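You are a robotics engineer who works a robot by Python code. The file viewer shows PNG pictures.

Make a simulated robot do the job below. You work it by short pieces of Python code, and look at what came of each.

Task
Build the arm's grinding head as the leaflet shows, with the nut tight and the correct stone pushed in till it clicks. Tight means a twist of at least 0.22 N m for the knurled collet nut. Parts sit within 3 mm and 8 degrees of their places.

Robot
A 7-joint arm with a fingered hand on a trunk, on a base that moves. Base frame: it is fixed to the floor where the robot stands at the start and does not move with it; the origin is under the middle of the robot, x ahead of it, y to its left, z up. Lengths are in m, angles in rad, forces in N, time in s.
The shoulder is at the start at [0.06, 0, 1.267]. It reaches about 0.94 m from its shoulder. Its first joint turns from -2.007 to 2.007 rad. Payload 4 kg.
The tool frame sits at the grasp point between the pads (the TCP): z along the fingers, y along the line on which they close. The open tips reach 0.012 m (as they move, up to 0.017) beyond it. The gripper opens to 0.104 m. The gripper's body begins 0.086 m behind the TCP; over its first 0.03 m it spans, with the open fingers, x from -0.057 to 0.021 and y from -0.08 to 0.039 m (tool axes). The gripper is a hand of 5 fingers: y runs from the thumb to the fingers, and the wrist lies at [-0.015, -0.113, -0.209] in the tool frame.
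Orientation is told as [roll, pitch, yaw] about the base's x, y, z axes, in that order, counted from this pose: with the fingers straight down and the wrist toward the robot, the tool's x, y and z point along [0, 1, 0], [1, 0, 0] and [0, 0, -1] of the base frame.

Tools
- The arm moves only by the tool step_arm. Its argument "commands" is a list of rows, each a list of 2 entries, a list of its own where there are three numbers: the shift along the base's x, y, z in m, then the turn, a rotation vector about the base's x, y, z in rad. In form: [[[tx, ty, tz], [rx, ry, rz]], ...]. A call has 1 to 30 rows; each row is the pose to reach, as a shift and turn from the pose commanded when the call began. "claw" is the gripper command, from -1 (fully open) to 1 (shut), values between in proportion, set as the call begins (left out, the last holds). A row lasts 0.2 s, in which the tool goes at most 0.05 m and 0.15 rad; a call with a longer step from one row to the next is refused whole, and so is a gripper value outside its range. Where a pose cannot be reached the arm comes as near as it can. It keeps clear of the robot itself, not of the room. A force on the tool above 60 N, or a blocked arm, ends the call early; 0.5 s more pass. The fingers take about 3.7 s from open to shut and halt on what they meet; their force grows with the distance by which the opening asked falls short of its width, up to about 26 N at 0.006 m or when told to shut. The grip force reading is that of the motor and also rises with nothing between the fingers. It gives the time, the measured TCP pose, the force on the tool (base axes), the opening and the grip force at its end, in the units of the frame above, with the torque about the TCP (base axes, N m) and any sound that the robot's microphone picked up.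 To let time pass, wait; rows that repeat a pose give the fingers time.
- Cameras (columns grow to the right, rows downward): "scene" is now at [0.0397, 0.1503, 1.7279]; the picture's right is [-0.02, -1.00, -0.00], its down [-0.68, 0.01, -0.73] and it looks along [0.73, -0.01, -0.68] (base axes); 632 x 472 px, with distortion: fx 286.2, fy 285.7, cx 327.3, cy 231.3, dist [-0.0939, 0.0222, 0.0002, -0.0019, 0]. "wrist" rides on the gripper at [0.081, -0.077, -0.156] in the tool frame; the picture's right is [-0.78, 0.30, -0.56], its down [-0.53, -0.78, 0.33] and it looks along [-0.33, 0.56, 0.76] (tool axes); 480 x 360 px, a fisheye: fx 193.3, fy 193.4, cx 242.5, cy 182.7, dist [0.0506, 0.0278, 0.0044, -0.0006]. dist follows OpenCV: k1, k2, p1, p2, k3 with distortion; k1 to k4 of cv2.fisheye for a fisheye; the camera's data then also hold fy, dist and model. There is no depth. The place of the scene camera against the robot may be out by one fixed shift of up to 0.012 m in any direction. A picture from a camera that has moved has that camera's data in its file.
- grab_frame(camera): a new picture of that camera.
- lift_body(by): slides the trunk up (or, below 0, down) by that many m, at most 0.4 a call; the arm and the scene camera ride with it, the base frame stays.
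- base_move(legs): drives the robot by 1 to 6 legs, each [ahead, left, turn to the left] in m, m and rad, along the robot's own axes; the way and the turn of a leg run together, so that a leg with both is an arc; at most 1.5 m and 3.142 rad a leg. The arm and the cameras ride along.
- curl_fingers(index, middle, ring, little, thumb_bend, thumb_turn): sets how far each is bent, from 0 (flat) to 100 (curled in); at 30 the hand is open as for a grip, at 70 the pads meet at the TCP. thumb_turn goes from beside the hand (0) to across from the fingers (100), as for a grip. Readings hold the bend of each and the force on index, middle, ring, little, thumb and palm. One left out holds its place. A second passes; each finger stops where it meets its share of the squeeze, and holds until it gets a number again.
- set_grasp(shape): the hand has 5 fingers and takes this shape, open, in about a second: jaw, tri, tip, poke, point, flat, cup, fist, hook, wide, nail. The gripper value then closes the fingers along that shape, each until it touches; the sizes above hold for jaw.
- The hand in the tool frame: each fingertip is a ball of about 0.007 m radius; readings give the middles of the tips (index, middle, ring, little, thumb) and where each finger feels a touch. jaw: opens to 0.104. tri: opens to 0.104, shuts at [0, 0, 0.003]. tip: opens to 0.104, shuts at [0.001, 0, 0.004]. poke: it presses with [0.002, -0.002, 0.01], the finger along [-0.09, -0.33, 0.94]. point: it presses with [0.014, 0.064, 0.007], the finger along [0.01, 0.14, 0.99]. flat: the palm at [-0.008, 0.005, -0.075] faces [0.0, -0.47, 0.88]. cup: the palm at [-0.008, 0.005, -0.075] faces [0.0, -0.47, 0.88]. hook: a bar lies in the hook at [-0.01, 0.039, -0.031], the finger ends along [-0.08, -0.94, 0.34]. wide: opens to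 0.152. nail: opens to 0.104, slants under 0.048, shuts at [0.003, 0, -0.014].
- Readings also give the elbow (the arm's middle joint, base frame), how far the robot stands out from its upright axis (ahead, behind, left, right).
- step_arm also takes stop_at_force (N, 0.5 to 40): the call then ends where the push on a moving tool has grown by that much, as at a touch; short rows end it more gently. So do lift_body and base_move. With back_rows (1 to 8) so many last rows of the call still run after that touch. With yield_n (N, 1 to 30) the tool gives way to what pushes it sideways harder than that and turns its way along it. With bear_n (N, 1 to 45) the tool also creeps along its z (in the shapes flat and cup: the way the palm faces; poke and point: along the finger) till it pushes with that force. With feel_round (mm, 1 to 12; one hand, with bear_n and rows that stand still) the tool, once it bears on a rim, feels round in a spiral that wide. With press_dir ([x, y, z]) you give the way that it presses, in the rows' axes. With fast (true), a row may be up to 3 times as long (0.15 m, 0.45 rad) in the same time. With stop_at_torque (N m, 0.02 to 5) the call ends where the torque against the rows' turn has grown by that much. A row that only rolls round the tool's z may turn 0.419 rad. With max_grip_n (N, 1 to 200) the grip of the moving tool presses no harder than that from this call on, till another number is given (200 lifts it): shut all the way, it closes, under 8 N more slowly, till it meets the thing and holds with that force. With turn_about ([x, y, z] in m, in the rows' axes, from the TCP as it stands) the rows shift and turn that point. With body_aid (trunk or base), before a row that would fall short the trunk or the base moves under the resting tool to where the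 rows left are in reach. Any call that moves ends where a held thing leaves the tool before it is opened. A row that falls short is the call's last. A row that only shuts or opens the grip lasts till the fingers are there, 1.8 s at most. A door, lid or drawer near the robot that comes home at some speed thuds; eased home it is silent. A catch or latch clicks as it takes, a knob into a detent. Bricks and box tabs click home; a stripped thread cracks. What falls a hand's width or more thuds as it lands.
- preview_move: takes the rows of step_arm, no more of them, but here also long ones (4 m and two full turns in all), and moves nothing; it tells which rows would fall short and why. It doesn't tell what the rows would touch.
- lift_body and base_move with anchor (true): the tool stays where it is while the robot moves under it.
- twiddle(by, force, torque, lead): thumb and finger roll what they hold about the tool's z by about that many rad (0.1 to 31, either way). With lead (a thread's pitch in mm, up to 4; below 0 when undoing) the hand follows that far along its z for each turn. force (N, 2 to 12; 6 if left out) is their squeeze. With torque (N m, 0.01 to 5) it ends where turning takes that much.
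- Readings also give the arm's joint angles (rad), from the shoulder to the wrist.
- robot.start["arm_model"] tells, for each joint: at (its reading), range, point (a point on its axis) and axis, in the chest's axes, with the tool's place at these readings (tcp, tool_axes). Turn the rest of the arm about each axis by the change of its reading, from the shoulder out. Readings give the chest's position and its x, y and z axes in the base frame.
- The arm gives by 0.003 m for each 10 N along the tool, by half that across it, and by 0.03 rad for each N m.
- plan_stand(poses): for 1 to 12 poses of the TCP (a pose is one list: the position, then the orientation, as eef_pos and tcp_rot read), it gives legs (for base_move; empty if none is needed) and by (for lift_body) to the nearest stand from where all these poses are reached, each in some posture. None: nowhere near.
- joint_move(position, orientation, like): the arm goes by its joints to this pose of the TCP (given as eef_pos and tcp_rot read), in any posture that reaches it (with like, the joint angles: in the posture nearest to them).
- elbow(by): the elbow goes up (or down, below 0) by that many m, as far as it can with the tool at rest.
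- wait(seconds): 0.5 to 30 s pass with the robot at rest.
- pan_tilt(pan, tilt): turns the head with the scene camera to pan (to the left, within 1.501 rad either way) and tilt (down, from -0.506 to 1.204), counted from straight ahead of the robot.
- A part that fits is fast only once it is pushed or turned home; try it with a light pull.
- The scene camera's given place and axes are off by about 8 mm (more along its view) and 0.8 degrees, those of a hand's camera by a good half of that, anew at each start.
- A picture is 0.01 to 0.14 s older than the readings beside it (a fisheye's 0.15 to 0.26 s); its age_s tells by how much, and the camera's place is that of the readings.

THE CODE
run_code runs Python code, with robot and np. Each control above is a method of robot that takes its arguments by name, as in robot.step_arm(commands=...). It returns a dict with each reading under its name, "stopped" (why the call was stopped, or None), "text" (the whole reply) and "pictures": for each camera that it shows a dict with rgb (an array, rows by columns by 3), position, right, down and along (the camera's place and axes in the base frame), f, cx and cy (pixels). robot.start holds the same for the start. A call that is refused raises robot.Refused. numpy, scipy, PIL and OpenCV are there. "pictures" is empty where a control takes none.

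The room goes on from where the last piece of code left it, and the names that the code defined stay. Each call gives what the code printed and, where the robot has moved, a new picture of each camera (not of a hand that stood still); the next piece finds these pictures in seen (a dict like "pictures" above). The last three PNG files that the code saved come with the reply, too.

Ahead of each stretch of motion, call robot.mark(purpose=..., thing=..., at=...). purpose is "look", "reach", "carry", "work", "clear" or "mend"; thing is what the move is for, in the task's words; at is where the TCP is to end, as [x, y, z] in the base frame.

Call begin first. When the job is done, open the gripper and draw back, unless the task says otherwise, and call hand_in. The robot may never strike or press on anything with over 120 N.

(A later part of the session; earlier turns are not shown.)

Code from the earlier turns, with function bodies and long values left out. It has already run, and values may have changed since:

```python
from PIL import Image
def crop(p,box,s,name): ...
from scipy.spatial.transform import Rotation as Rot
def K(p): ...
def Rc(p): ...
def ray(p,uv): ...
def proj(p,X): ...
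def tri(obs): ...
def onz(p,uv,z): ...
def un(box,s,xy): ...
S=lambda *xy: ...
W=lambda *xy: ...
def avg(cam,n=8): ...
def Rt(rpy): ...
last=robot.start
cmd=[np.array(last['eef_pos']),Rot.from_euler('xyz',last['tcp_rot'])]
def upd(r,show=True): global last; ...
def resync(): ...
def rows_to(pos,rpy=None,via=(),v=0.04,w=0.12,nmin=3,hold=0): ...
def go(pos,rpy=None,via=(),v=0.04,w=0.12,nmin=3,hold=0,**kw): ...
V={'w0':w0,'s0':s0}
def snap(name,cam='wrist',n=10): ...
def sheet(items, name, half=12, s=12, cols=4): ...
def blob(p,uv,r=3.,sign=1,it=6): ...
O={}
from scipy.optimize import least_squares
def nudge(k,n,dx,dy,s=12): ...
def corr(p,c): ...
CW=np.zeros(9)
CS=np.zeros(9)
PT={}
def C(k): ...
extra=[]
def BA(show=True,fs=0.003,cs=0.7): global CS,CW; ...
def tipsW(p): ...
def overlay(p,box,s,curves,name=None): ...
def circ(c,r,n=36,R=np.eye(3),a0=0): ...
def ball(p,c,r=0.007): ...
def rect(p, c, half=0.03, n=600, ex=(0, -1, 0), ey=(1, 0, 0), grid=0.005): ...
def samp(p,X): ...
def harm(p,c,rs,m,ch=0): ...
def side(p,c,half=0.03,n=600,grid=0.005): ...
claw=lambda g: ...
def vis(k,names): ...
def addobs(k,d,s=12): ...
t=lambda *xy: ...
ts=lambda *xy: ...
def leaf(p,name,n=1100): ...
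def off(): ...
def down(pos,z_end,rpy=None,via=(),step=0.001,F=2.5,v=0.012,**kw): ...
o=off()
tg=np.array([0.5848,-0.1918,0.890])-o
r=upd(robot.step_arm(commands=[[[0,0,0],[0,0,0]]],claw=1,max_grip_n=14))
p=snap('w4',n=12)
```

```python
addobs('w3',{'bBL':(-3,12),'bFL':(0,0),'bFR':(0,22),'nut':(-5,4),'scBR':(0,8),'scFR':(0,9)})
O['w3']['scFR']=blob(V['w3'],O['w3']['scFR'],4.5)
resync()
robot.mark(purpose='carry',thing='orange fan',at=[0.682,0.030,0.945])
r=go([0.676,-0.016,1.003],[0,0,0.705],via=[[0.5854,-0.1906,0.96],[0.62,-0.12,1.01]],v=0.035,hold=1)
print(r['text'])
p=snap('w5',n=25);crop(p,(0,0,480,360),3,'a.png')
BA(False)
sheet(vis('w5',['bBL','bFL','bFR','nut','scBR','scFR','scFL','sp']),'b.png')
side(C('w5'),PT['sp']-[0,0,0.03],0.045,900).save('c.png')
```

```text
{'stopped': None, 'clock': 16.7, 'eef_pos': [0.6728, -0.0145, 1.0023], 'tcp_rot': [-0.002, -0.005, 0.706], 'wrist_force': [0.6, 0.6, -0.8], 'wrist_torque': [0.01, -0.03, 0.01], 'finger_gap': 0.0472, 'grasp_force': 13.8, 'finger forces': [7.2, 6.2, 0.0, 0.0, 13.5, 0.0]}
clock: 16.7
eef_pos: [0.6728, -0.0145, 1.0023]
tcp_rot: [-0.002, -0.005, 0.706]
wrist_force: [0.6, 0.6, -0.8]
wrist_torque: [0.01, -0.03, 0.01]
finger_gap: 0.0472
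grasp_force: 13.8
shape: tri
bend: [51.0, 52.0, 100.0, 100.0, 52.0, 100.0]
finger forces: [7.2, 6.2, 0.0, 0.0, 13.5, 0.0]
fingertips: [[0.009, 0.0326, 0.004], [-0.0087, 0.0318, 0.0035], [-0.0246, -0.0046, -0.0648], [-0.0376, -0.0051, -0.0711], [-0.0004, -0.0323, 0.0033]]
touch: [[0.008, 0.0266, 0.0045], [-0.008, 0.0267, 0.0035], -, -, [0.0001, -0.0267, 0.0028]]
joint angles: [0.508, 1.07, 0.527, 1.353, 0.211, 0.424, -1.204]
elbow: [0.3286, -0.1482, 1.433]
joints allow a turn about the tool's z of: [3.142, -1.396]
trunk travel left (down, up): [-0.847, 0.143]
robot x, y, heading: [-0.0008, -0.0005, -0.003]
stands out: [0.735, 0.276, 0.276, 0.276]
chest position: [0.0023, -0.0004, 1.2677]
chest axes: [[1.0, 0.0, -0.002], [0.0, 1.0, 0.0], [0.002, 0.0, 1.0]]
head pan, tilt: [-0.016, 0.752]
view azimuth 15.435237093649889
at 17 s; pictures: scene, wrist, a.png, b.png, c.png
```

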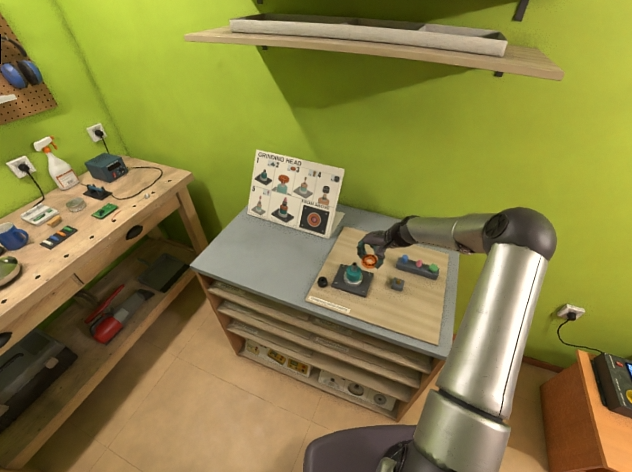

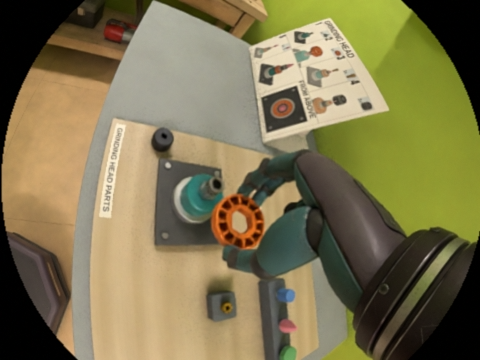

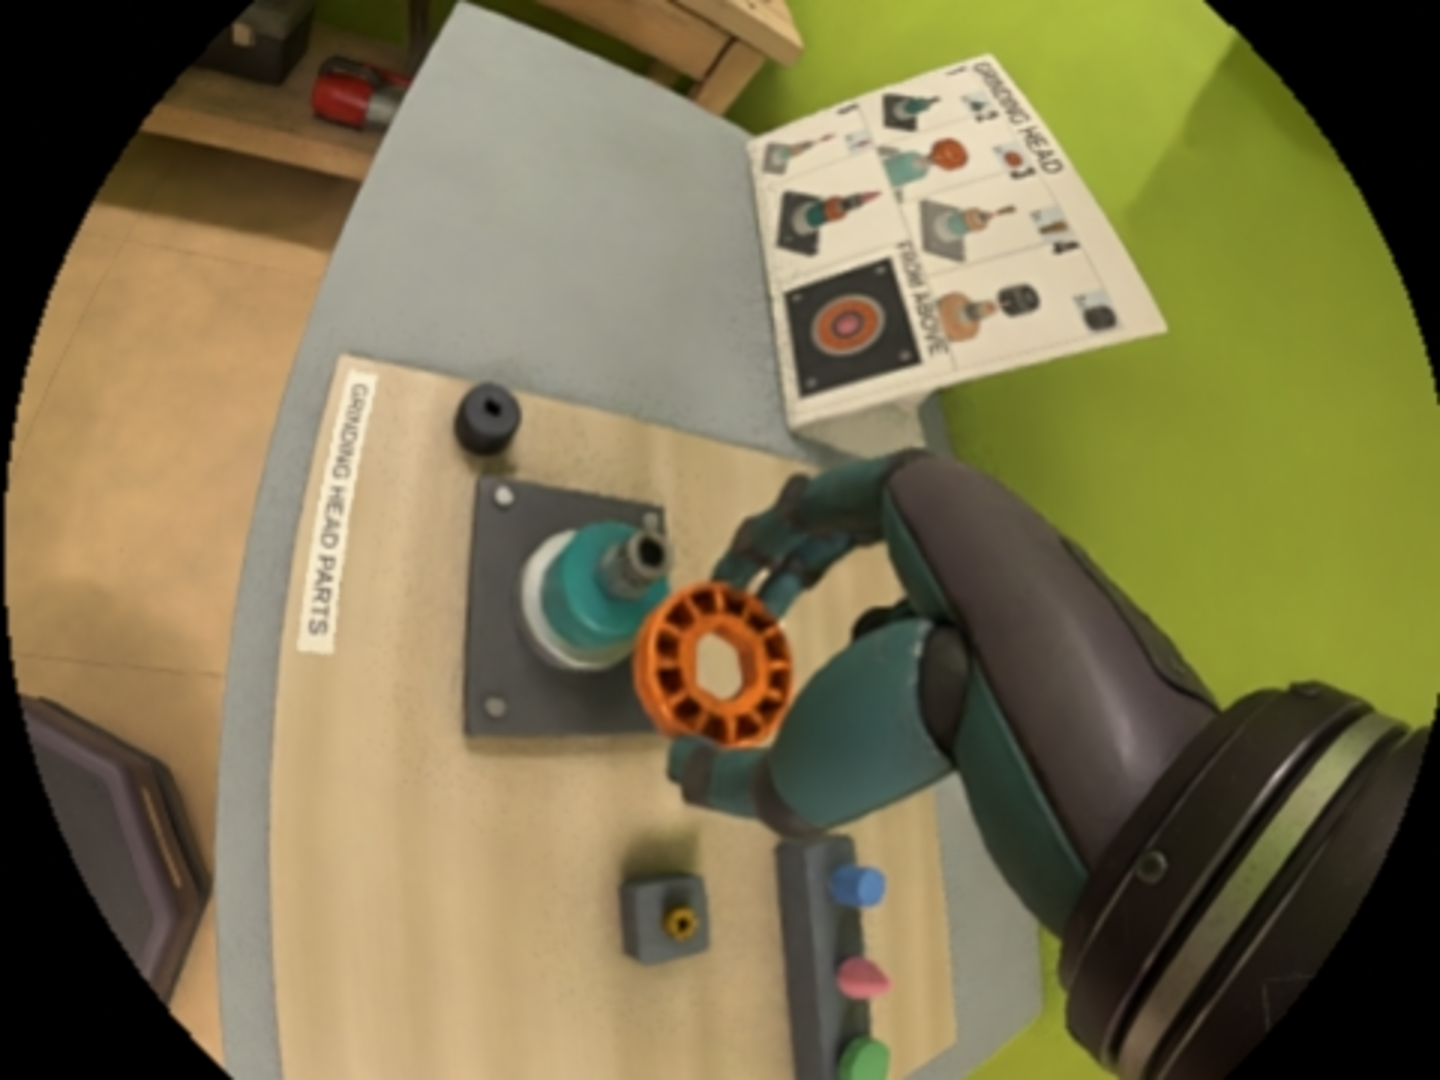

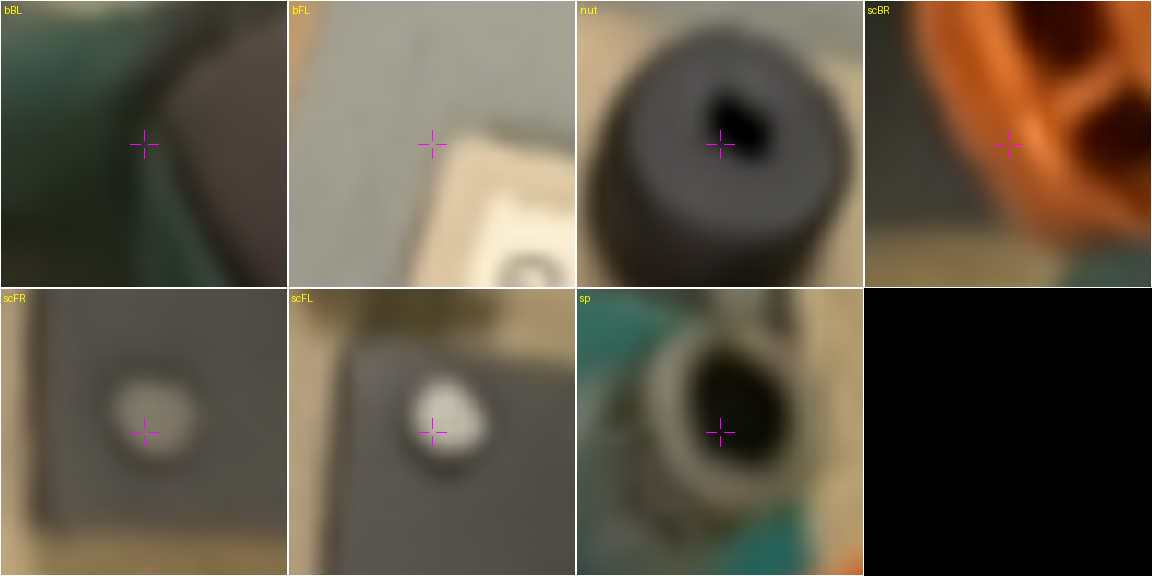

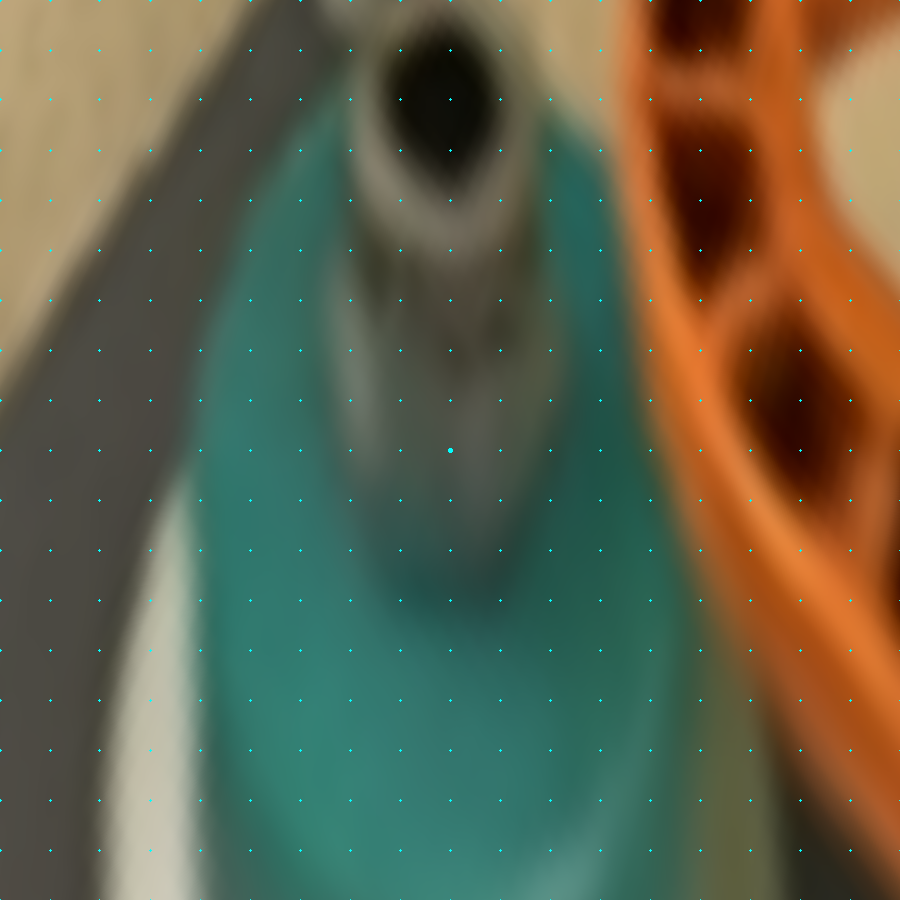

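```python
addobs('w5',{'bFL':(19,-15),'nut':(17,-15),'scFR':(10,-14),'scFL':(15,-14),'sp':(17,-24)})
w5=V['w5'];t=lambda *xy:un((0,0),3,xy)
for n,rr,sg in (('scFR',5.5,1),('scFL',5,1),('sp',6.5,-1)): O['w5'][n]=blob(w5,O['w5'][n],rr,sg)
O['w5']['col']=blob(w5,t(682,924),3,-1);O['w5']['blue']=t(872,887)
DP={}
def corrp(p,c,dp):
    q=corr(p,c)
    if dp is not None:
        R=Rot.from_rotvec(dp[3:]).as_matrix();q['position']=p['tcp']+dp[:3]+R@(q['position']-p['tcp'])
        for a in ('right','down','along'): q[a]=R@q[a]
    return q
def C(k):
    p=V[k];return corrp(p,CW if p['model']=='fisheye' else CS,DP.get(k))
def BA(show=True,fs=0.003,cs=0.7,sp=0.0005,sr=0.002):
    global CW,CS
    names=sorted({n for k in O for n in O[k] if sum(n in O[j] for j in O)>1})
    ks=[k for k in O if V[k]['model']=='fisheye'];m=18+6*len(ks)
    X0=np.array([tri([(C(k),O[k][n]) for k in O if n in O[k]])[0] for n in names])
    def res(x):
        cw,cs_=x[:9],x[9:18];dp=dict(zip(ks,x[18:m].reshape(-1,6)));X=dict(zip(names,x[m:].reshape(-1,3)));r=[]
        for k in O:
            fish=V[k]['model']=='fisheye';p=corrp(V[k],cw if fish else cs_,dp.get(k));ns=[n for n in O[k] if n in X]
            sg=np.array([0.5 if n[0]=='b' and n!='blue' else 0.22 for n in ns])[:,None]
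            r+=list(((proj(p,[X[n] for n in ns])-np.array([O[k][n] for n in ns]))/sg).ravel())
        r+=list(cw/np.array([.003,.003,.004,.006,.006,.006,fs,cs,cs]))+list(cs_/np.array([.008,.008,.01,.01,.01,.01,fs,cs,cs]))
        r+=list((x[18:m].reshape(-1,6)/np.array([sp]*3+[sr]*3)).ravel())
        for grp in (['bFR','bFL','bBR','bBL'],['scFL','scFR','scBR','scBL']):
            z=np.array([X[n][2] for n in grp if n in X]);r+=list((z-z.mean())/0.0002)
        r+=list(((X['scFL']+X['scBR'])/2-X['sp'])[:2]/0.0002)
        for f in extra: r+=list(f(cw,X))
        return np.array(r)
    s=least_squares(res,np.r_[CW,CS,np.concatenate([DP.get(k,np.zeros(6)) for k in ks]),X0.ravel()],x_scale='jac',loss='soft_l1',f_scale=2)
    sd=np.sqrt(np.diag(np.linalg.inv(s.jac.T@s.jac)))
    CW,CS=s.x[:9],s.x[9:18];PT.update(zip(names,s.x[m:].reshape(-1,3)));DP.update(zip(ks,s.x[18:m].reshape(-1,6)))
    if show:
        print('cost',s.cost,len(s.fun)-len(s.x));print('CW',CW,'\n  sd',sd[:9]);print('CS',CS)
        for k in ks: print(k,np.round(DP[k]*1000,1))
        for n,e in zip(names,sd[m:].reshape(-1,3)): print(n,PT[n],np.round(e*1000,1),{k:tuple(np.round(proj(C(k),PT[n])-O[k][n],1).tolist()) for k in O if n in O[k]})
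BA()
for k in V:
    p=V[k]
    if p['model']=='fisheye': print(k,(p['position']-p['tcp'])@Rt(p['rpy']),Rot.from_matrix(Rt(p['rpy']).T@Rc(p)).as_rotvec())
def tile(ims,name,cols=3):
    w,h=ims[0].size;rows=(len(ims)+cols-1)//cols;out=Image.new('RGB',(w*min(cols,len(ims)),h*rows))
    for i,im in enumerate(ims): out.paste(im,((i%cols)*w,(i//cols)*h))
    out.save(name)
def enh(im,g=1.8): return Image.fromarray(np.clip((np.array(im).astype(float)-20)*g,0,255).astype(np.uint8))
tile([enh(rect(C(k),PT['sp']-[0,0,dz],0.028,450,grid=0.01)) for dz in (0.025,0.036) for k in ('w5','w1','s0')],'a.png')
leaf(C('w5'),'c.png')
tile([enh(side(C(k),PT['sp']-[0,0,0.022],0.03,450,grid=0.01)) for k in ('w0','w1','w2','w3')],'b.png',2)
```

```text
cost 28.04081311453109 81
CW [-0.0001 -0.0037  0.0058 -0.0047 -0.0068 -0.0049 -0.0014 -0.4404 -0.552 ] 
  sd [0.0011 0.0011 0.0012 0.0032 0.0032 0.0022 0.0024 0.6132 0.6381]
CS [ 0.0042  0.001   0.0001  0.0014  0.0097 -0.0065 -0.0002 -0.2417 -0.0121]
w1 [ 0.4 -0.   0.6 -0.4 -0.2  0.3]
w0 [-0.3 -0.1  0.1  1.3  0.6  1.5]
w2 [ 0.   0.  -0.3  0.2  0.7 -1.9]
w3 [ 0.2  0.7 -0.1  0.1 -1.1 -1. ]
w5 [-0.3 -0.5 -0.2 -1.5  0.5  1.2]
bBL [0.9937 0.0427 0.8702] [3.2 1.9 0.7] {'w1': (0.4, 0.8), 'w0': (-0.7, -0.0), 's0': (0.6, -0.7), 'w2': (0.2, -0.6), 'w3': (0.1, -0.7)}
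bBR [ 0.8184 -0.3797  0.8703] [2.9 2.2 0.7] {'w0': (-0.0, 0.1), 's0': (-0.1, -0.1)}
bFL [0.6064 0.2053 0.8703] [1.4 1.6 0.7] {'w0': (-0.1, 0.1), 's0': (-0.5, -0.4), 'w2': (-0.1, 0.5), 'w3': (0.0, 0.1), 'w5': (-0.1, 0.0)}
bFR [ 0.431  -0.2202  0.8703] [1.  1.  0.7] {'w1': (0.2, 0.0), 'w0': (-0.3, 0.1), 's0': (-0.1, -0.4), 'w2': (-0.1, 0.3), 'w3': (0.1, -0.2)}
blue [ 0.7543 -0.1691  0.9277] [1.4 1.2 1.5] {'w1': (-0.0, 0.0), 'w0': (0.0, 0.0), 's0': (-0.1, -0.0), 'w5': (0.0, 0.0)}
col [ 0.6618 -0.1312  0.8983] [1.2 1.1 1.8] {'w1': (0.0, -0.0), 'w5': (-0.0, 0.0)}
fan [ 0.585  -0.1915  0.8806] [1.  1.  1.4] {'w1': (0.1, -0.0), 'w0': (0.1, 0.1), 's0': (0.2, -0.2), 'w2': (-0.2, -0.1)}
green [ 0.712  -0.2711  0.9144] [1.4 1.3 1.7] {'w1': (0.1, -0.1), 'w0': (-0.0, -0.0), 's0': (0.0, 0.3)}
nut [0.6729 0.1422 0.8957] [1.2 1.4 1.2] {'w1': (-0.1, 0.0), 'w0': (-0.1, -0.1), 'w2': (0.1, 0.1), 'w3': (0.2, 0.1), 'w5': (-0.1, 0.0)}
scBR [ 0.7044 -0.0323  0.8886] [1.1 1.1 1.1] {'w1': (0.0, 0.1), 'w0': (0.2, -0.0), 'w2': (-0.1, -0.2), 'w3': (-0.1, -0.1)}
scFL [0.6667 0.096  0.8886] [1.1 1.2 1.1] {'w1': (0.2, -0.0), 'w0': (-0.1, -0.2), 's0': (-0.1, 0.1), 'w2': (-0.2, -0.2), 'w5': (-0.1, 0.1)}
scFR [ 0.6269 -0.0001  0.8886] [1.  1.  1.1] {'w1': (-0.1, -0.1), 'w0': (-0.0, 0.2), 's0': (0.2, 0.1), 'w2': (0.1, 0.1), 'w3': (-0.1, -0.0), 'w5': (0.1, 0.0)}
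sp [0.6854 0.0319 0.968 ] [1.1 1.1 1.1] {'w1': (-0.1, -0.1), 'w0': (0.0, -0.0), 's0': (-0.1, 0.1), 'w2': (0.3, 0.4), 'w5': (0.0, 0.0)}
w0 [ 0.0785 -0.0778 -0.1559] [-0.6752  0.6744  2.5086]
w1 [ 0.0802 -0.0775 -0.1553] [-0.6713  0.6742  2.5086]
w2 [ 0.0806 -0.078  -0.156 ] [-0.6743  0.6713  2.5085]
w3 [ 0.0801 -0.0794 -0.1575] [-0.675   0.6672  2.5057]
w4 [ 0.08   -0.0797 -0.1574] [-0.6745  0.6683  2.5057]
w5 [ 0.0789 -0.0772 -0.1566] [-0.6716  0.6692  2.5084]
view azimuth 32.41611611416713
view azimuth 42.31614257799478
view azimuth 45.30678499958084
view azimuth 46.35803561083045
at 17 s; pictures: a.png, c.png, b.png
```

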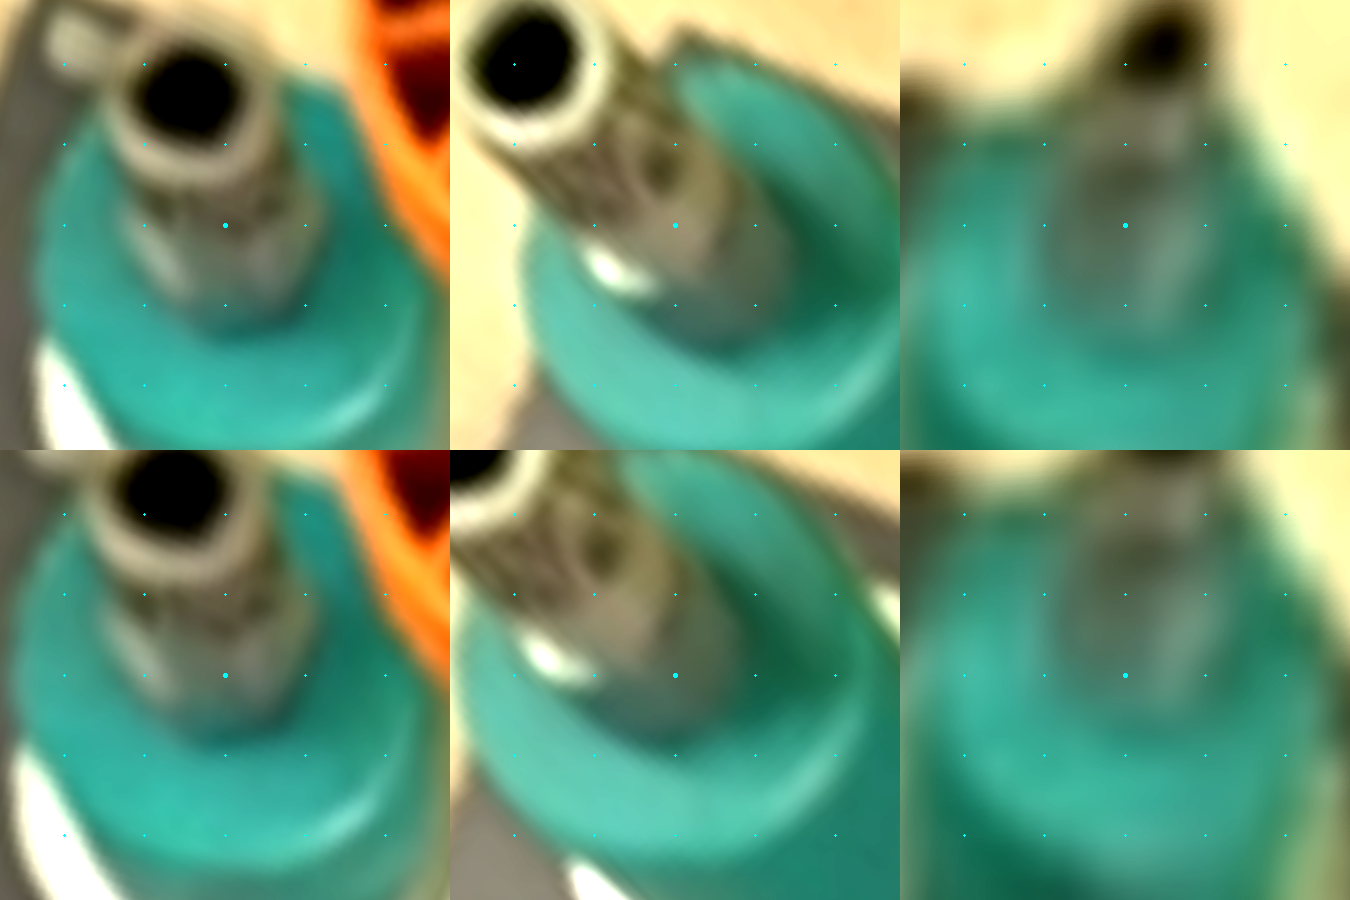

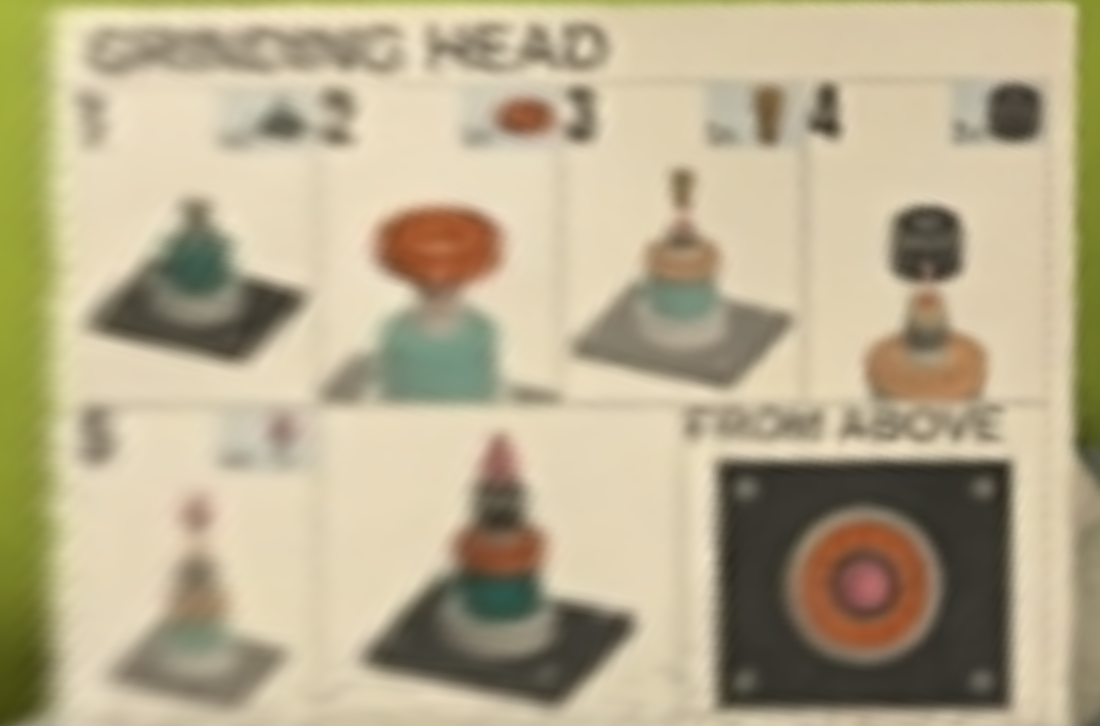

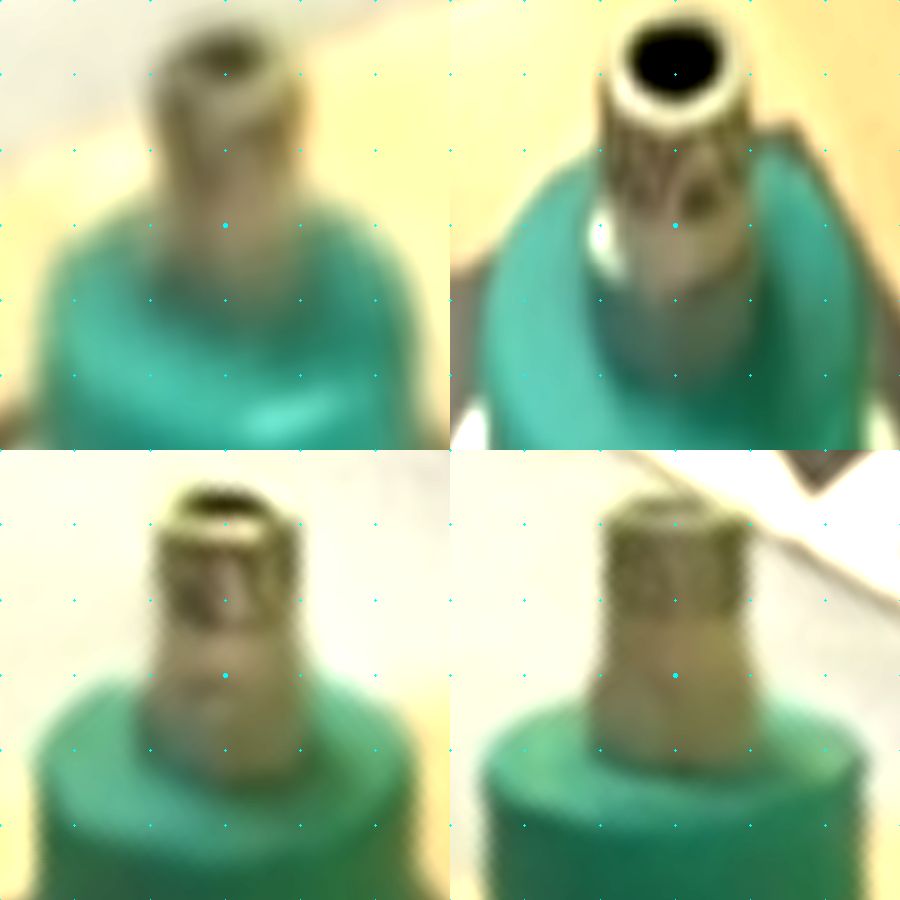

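```python
def hexa(c,R,a0,n=8):
    v=circ(c,R,6,a0=np.radians(a0));return np.concatenate([v[i]+np.linspace(0,1,n,endpoint=False)[:,None]*(v[(i+1)%6]-v[i]) for i in range(6)])
p=C('w5');Rw=Rt(p['rpy'])
fc=p['tcp']+Rw@[0,0,0.0012]
rect(p,fc,0.032,800).save('a.png')
print(fc,harm(p,fc,[0.01,0.011,0.012],6,1),harm(p,fc,[0.019,0.02,0.021],12))
ims=[]
def boost(p):
    q=dict(p);q['rgb']=np.clip((p['rgb'].astype(float)-25)*2,0,255).astype(np.uint8);return q
for k in ('w5','w1'):
    p=boost(C(k));u,v=np.round(proj(p,PT['sp']-[0,0,0.025])).astype(int)
    for a0 in (None,38,8):
        cs=[] if a0 is None else [hexa(PT['sp']-[0,0,dz],0.0122,a0) for dz in (0.023,0.034)]
        ims.append(overlay(p,(u-18,v-18,u+18,v+18),12,cs+[circ(PT['sp']-[0,0,0.034],0.025)]))
tile(ims,'b.png')
# teal-ness map
ims=[]
for k in ('w5','w1'):
    p=dict(C(k));a=p['rgb'].astype(float);g=np.clip(a[...,0]/(a[...,1]+1)*400-150,0,255).astype(np.uint8);p['rgb']=np.dstack([g]*3)
    for dz in (0.023,0.034): ims.append(rect(p,PT['sp']-[0,0,dz],0.022,500,grid=0.01))
tile(ims,'c.png',2)
```

```text
[ 0.6728 -0.0145  1.0011] [(0.01, np.float64(1.1), np.float64(-26.7)), (0.011, np.float64(1.2), np.float64(-23.6)), (0.012, np.float64(1.0), np.float64(-22.5))] [(0.019, np.float64(16.2), np.float64(7.9)), (0.02, np.float64(19.6), np.float64(8.0)), (0.021, np.float64(22.5), np.float64(7.9))]
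at 17 s; pictures: a.png, b.png, c.png
```

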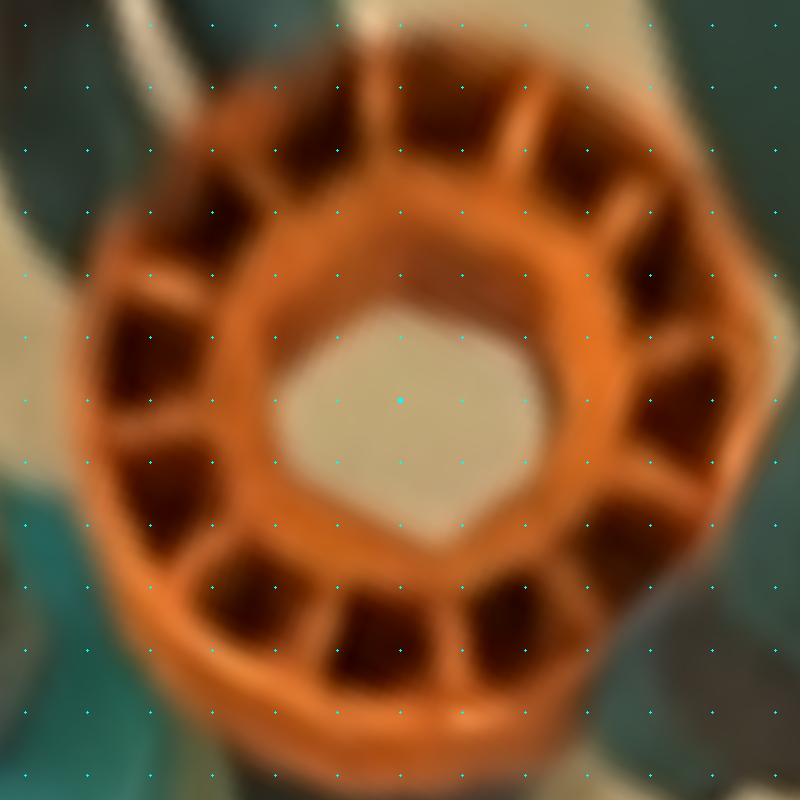

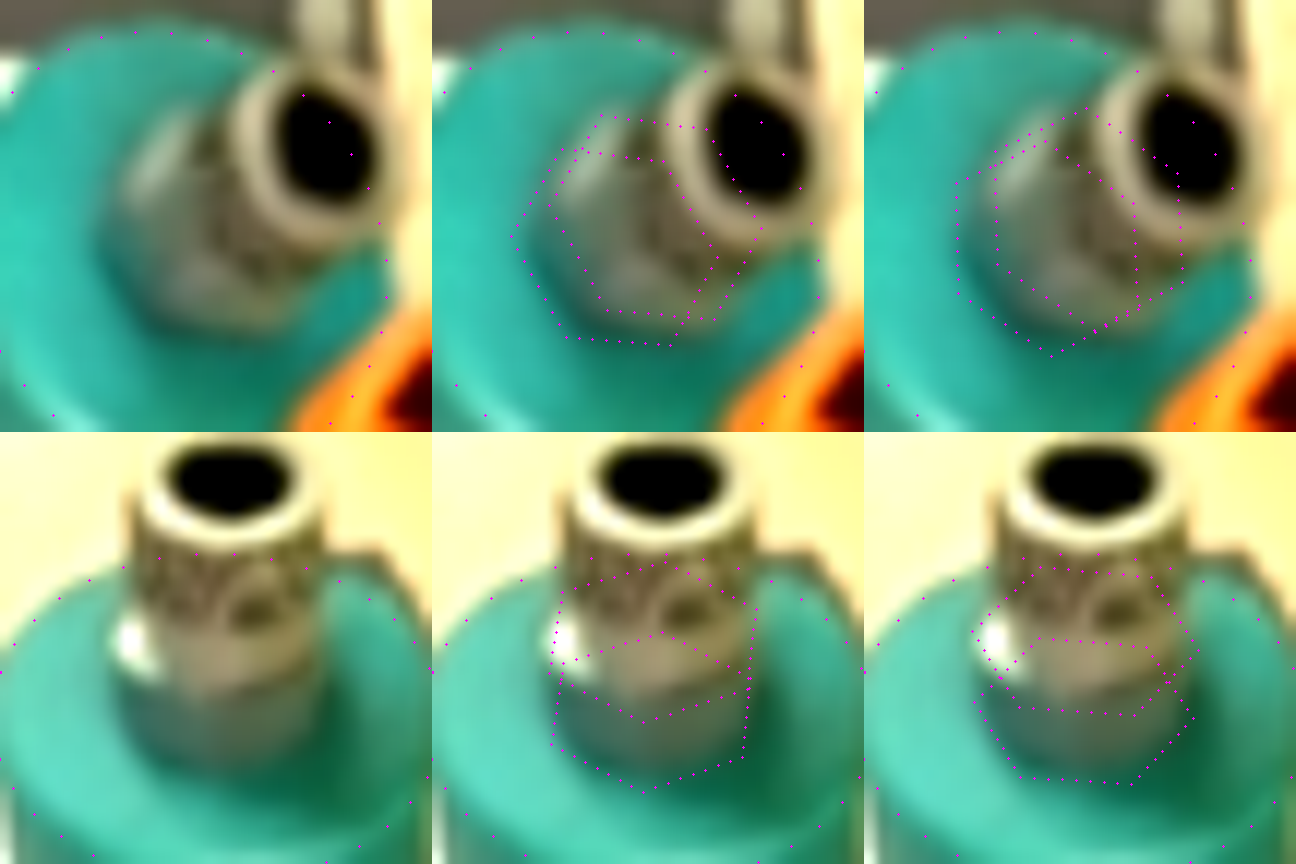

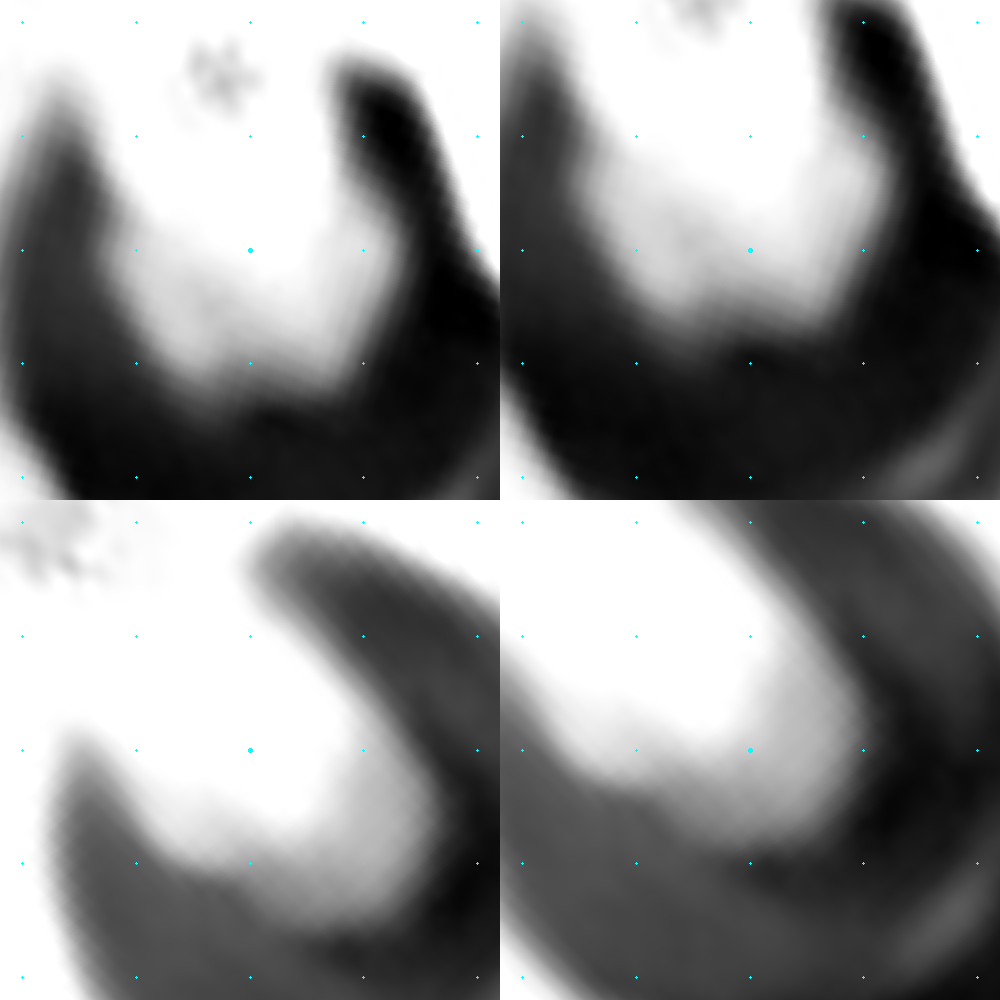

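```python
from scipy.optimize import minimize
from scipy.ndimage import map_coordinates, spline_filter
def fanfit(p,c0):
    g=spline_filter(np.log(p['rgb'][...,0].astype(float)+p['rgb'][...,1]+20));a=np.arange(360)*np.pi/180
    def F(x):
        tot=[0,0]
        for r in (0.0195,0.021,0.0225):
            uv=proj(p,circ(c0+[x[0]/1e3,x[1]/1e3,0],r,360));s=map_coordinates(g,[uv[:,1],uv[:,0]],prefilter=False)
            tot[0]+=(s*np.exp(12j*a)).mean();tot[1]+=(s*np.exp(24j*a)).mean()
        return tot
    f=lambda x:-sum(abs(v) for v in F(x))
    x0=min(([i,j] for i in range(-3,4) for j in range(-3,4)),key=f)
    s=minimize(f,x0,method='Nelder-Mead',options={'initial_simplex':np.array(x0)+np.array([[0,0],[.5,0],[0,.5]])})
    return c0+[s.x[0]/1e3,s.x[1]/1e3,0],np.degrees(np.angle(F(s.x)[0]))/12
for k in ('w1','w2','w3'):
    c,a=fanfit(C(k),PT['fan']);print(k,c,a);O[k]['fan']=tuple(proj(C(k),c))
BA()
DP['w4']=DP['w3']
c4,a=fanfit(C('w4'),PT['fan']);print('w4',c4,a,V['w4']['tcp'])
fcam=(c4-C('w4')['position'])@Rc(C('w4'))
c5=C('w5')['position']+Rc(C('w5'))@fcam;print(c5,fanfit(C('w5'),c5),V['w5']['tcp'])
d=PT['scFL']-PT['scFR'];print(np.degrees(np.arctan2(d[1],d[0]))-90)
ims=[overlay(C(k),(205,188,273,256),9,[circ(c,0.0275,60),circ(c-[0,0,PT['fan'][2]-0.8702],0.0275,60),hexa(c,0.0128,a0),hexa(c-[0,0,PT['fan'][2]-0.8702],0.0128,a0)]) for k,c,a0 in (('w4',c4,13.3),('w5',c5,8))]
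tile(ims,'a.png')
```

```text
w1 [ 0.5849 -0.1913  0.8806] 12.46771492037046
w2 [ 0.5852 -0.192   0.8806] 12.872126427398767
w3 [ 0.5853 -0.192   0.8806] 12.280634467780663
cost 29.498531139578752 83
CW [-0.0001 -0.0038  0.006  -0.0046 -0.0069 -0.005  -0.0016 -0.5299 -0.6028] 
  sd [0.0011 0.0011 0.0012 0.0032 0.0032 0.0022 0.0024 0.6233 0.6441]
CS [ 0.0041  0.0011  0.0002  0.0015  0.0099 -0.0067 -0.0002 -0.2447 -0.0138]
w1 [ 0.4 -0.   0.6 -0.4 -0.3  0.4]
w0 [-0.3 -0.1  0.1  1.3  0.5  1.6]
w2 [ 0.   0.  -0.3  0.1  0.7 -1.9]
w3 [ 0.2  0.7 -0.2  0.2 -1.1 -1.3]
w5 [-0.3 -0.6 -0.2 -1.6  0.5  1.3]
bBL [0.994  0.0427 0.8702] [3.2 1.9 0.7] {'w1': (0.4, 0.8), 'w0': (-0.7, -0.0), 's0': (0.6, -0.7), 'w2': (0.2, -0.6), 'w3': (0.1, -0.7)}
bBR [ 0.8186 -0.3798  0.8703] [2.9 2.2 0.7] {'w0': (-0.0, 0.1), 's0': (-0.1, -0.1)}
bFL [0.6065 0.2052 0.8703] [1.4 1.6 0.7] {'w0': (-0.1, 0.1), 's0': (-0.5, -0.4), 'w2': (-0.1, 0.5), 'w3': (-0.0, 0.2), 'w5': (-0.1, -0.0)}
bFR [ 0.4311 -0.2201  0.8703] [1.  1.  0.7] {'w1': (0.1, -0.1), 'w0': (-0.4, 0.1), 's0': (-0.2, -0.4), 'w2': (-0.2, 0.3), 'w3': (0.1, -0.1)}
blue [ 0.7545 -0.1691  0.9277] [1.4 1.2 1.5] {'w1': (-0.0, 0.0), 'w0': (0.0, 0.0), 's0': (-0.1, -0.0), 'w5': (0.0, 0.0)}
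col [ 0.662  -0.1313  0.8982] [1.2 1.1 1.8] {'w1': (0.0, -0.0), 'w5': (-0.0, 0.0)}
fan [ 0.5853 -0.1917  0.8805] [1.  1.  1.4] {'w1': (0.2, -0.0), 'w0': (0.1, 0.2), 's0': (0.2, -0.2), 'w2': (-0.1, -0.1), 'w3': (-0.1, -0.1)}
green [ 0.7122 -0.2713  0.9144] [1.5 1.3 1.7] {'w1': (0.1, -0.1), 'w0': (-0.0, -0.0), 's0': (0.0, 0.3)}
nut [0.673  0.1421 0.8957] [1.2 1.4 1.2] {'w1': (-0.1, 0.0), 'w0': (-0.1, -0.1), 'w2': (0.1, 0.1), 'w3': (0.2, 0.1), 'w5': (-0.1, 0.0)}
scBR [ 0.7045 -0.0323  0.8886] [1.1 1.1 1.1] {'w1': (0.0, 0.1), 'w0': (0.2, -0.0), 'w2': (-0.1, -0.2), 'w3': (-0.0, -0.0)}
scFL [0.6668 0.096  0.8886] [1.1 1.2 1.1] {'w1': (0.2, -0.0), 'w0': (-0.1, -0.2), 's0': (-0.1, 0.1), 'w2': (-0.2, -0.2), 'w5': (-0.1, 0.1)}
scFR [ 0.6271 -0.0001  0.8886] [1.  1.  1.1] {'w1': (-0.2, -0.1), 'w0': (-0.0, 0.2), 's0': (0.2, 0.1), 'w2': (0.1, 0.1), 'w3': (-0.1, -0.0), 'w5': (0.1, 0.0)}
sp [0.6855 0.0319 0.968 ] [1.1 1.1 1.1] {'w1': (-0.1, -0.1), 'w0': (0.0, -0.0), 's0': (-0.1, 0.1), 'w2': (0.3, 0.4), 'w5': (0.0, 0.0)}
w4 [ 0.586  -0.1921  0.8805] 12.393994821053155 [ 0.5854 -0.1906  0.8817]
[ 0.675  -0.0163  1.0001] (array([ 0.6748, -0.0158,  1.0001]), np.float64(7.729663615982662)) [ 0.6728 -0.0145  1.0023]
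-22.497613529390406
at 17 s; pictures: a.png
```

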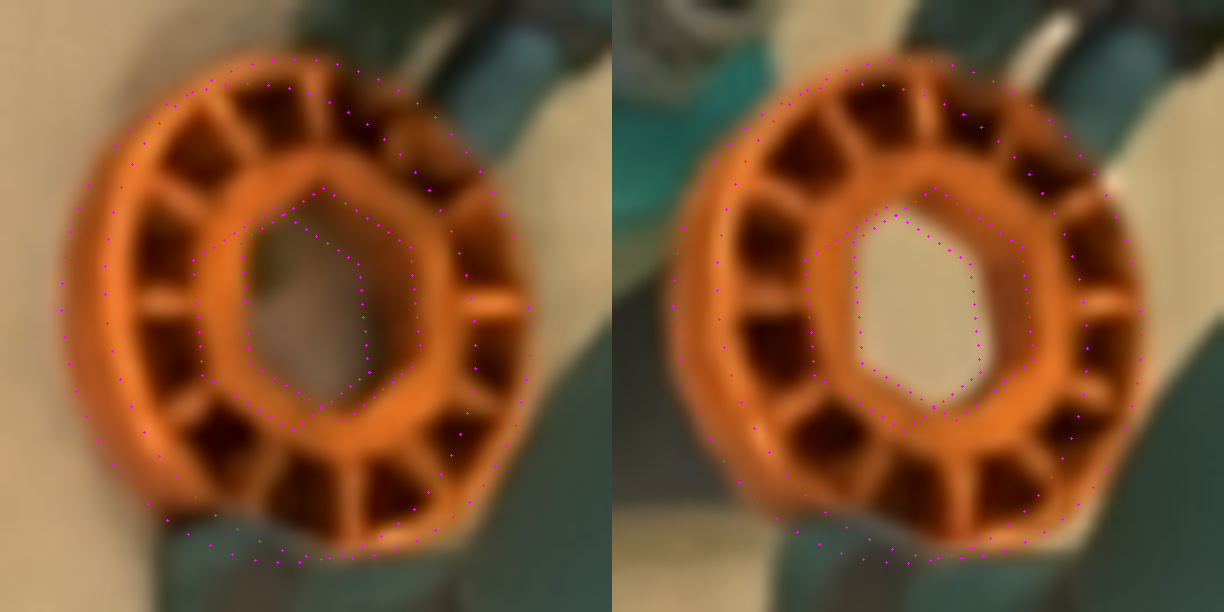

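```python
c5,a5=fanfit(C('w5'),c5);fcam=(c5-C('w5')['position'])@Rc(C('w5'))
tg=cmd[0]+(PT['sp']+[0,0,0.015]-c5);yaw=0.705+np.radians(37.4-a5)
print(robot.preview_move(commands=rows_to(tg-[0,0,0.04],[0,0,yaw]))['text'])
r=go(tg,[0,0,yaw],via=[tg+[0,-0.005,0.015]],hold=2)
print(tg,r['joint angles'])
p=snap('w6',n=20)
c6=C('w6')['position']+Rc(C('w6'))@fcam;print(c6,fanfit(C('w6'),c6))
crop(p,(150,130,310,300),6,'a.png')
PT['scBL']=PT['scFL']+PT['scBR']-PT['scFR']
sheet(vis('w6',['bFL','nut','scBR','scFR','scFL','scBL','sp','col']),'b.png')
```

```text
every row is in reach
fingertips at the last pose, as now bent (base frame): [[0.689, 0.064, 0.942], [0.705, 0.057, 0.942], [0.708, 0.018, 1.011], [0.719, 0.014, 1.017], [0.676, 0.001, 0.943]]
{'stopped': None, 'clock': 18.6, 'eef_pos': [0.6868, 0.0332, 0.9856], 'tcp_rot': [0.003, -0.003, 1.226], 'wrist_force': [0.8, -0.4, 0.6], 'wrist_torque': [-0.01, 0.0, 0.0], 'finger_gap': 0.0471, 'grasp_force': 14.3, 'finger forces': [7.2, 6.3, 0.0, 0.1, 13.5, 0.1]}
[0.6867 0.0317 0.9859] [0.428, 1.264, 0.625, 1.03, 0.072, 0.836, -1.508]
[0.687  0.0325 0.9824] (array([0.6869, 0.0324, 0.9824]), np.float64(8.250747315335925))
at 19 s; pictures: scene, wrist, a.png, b.png
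```

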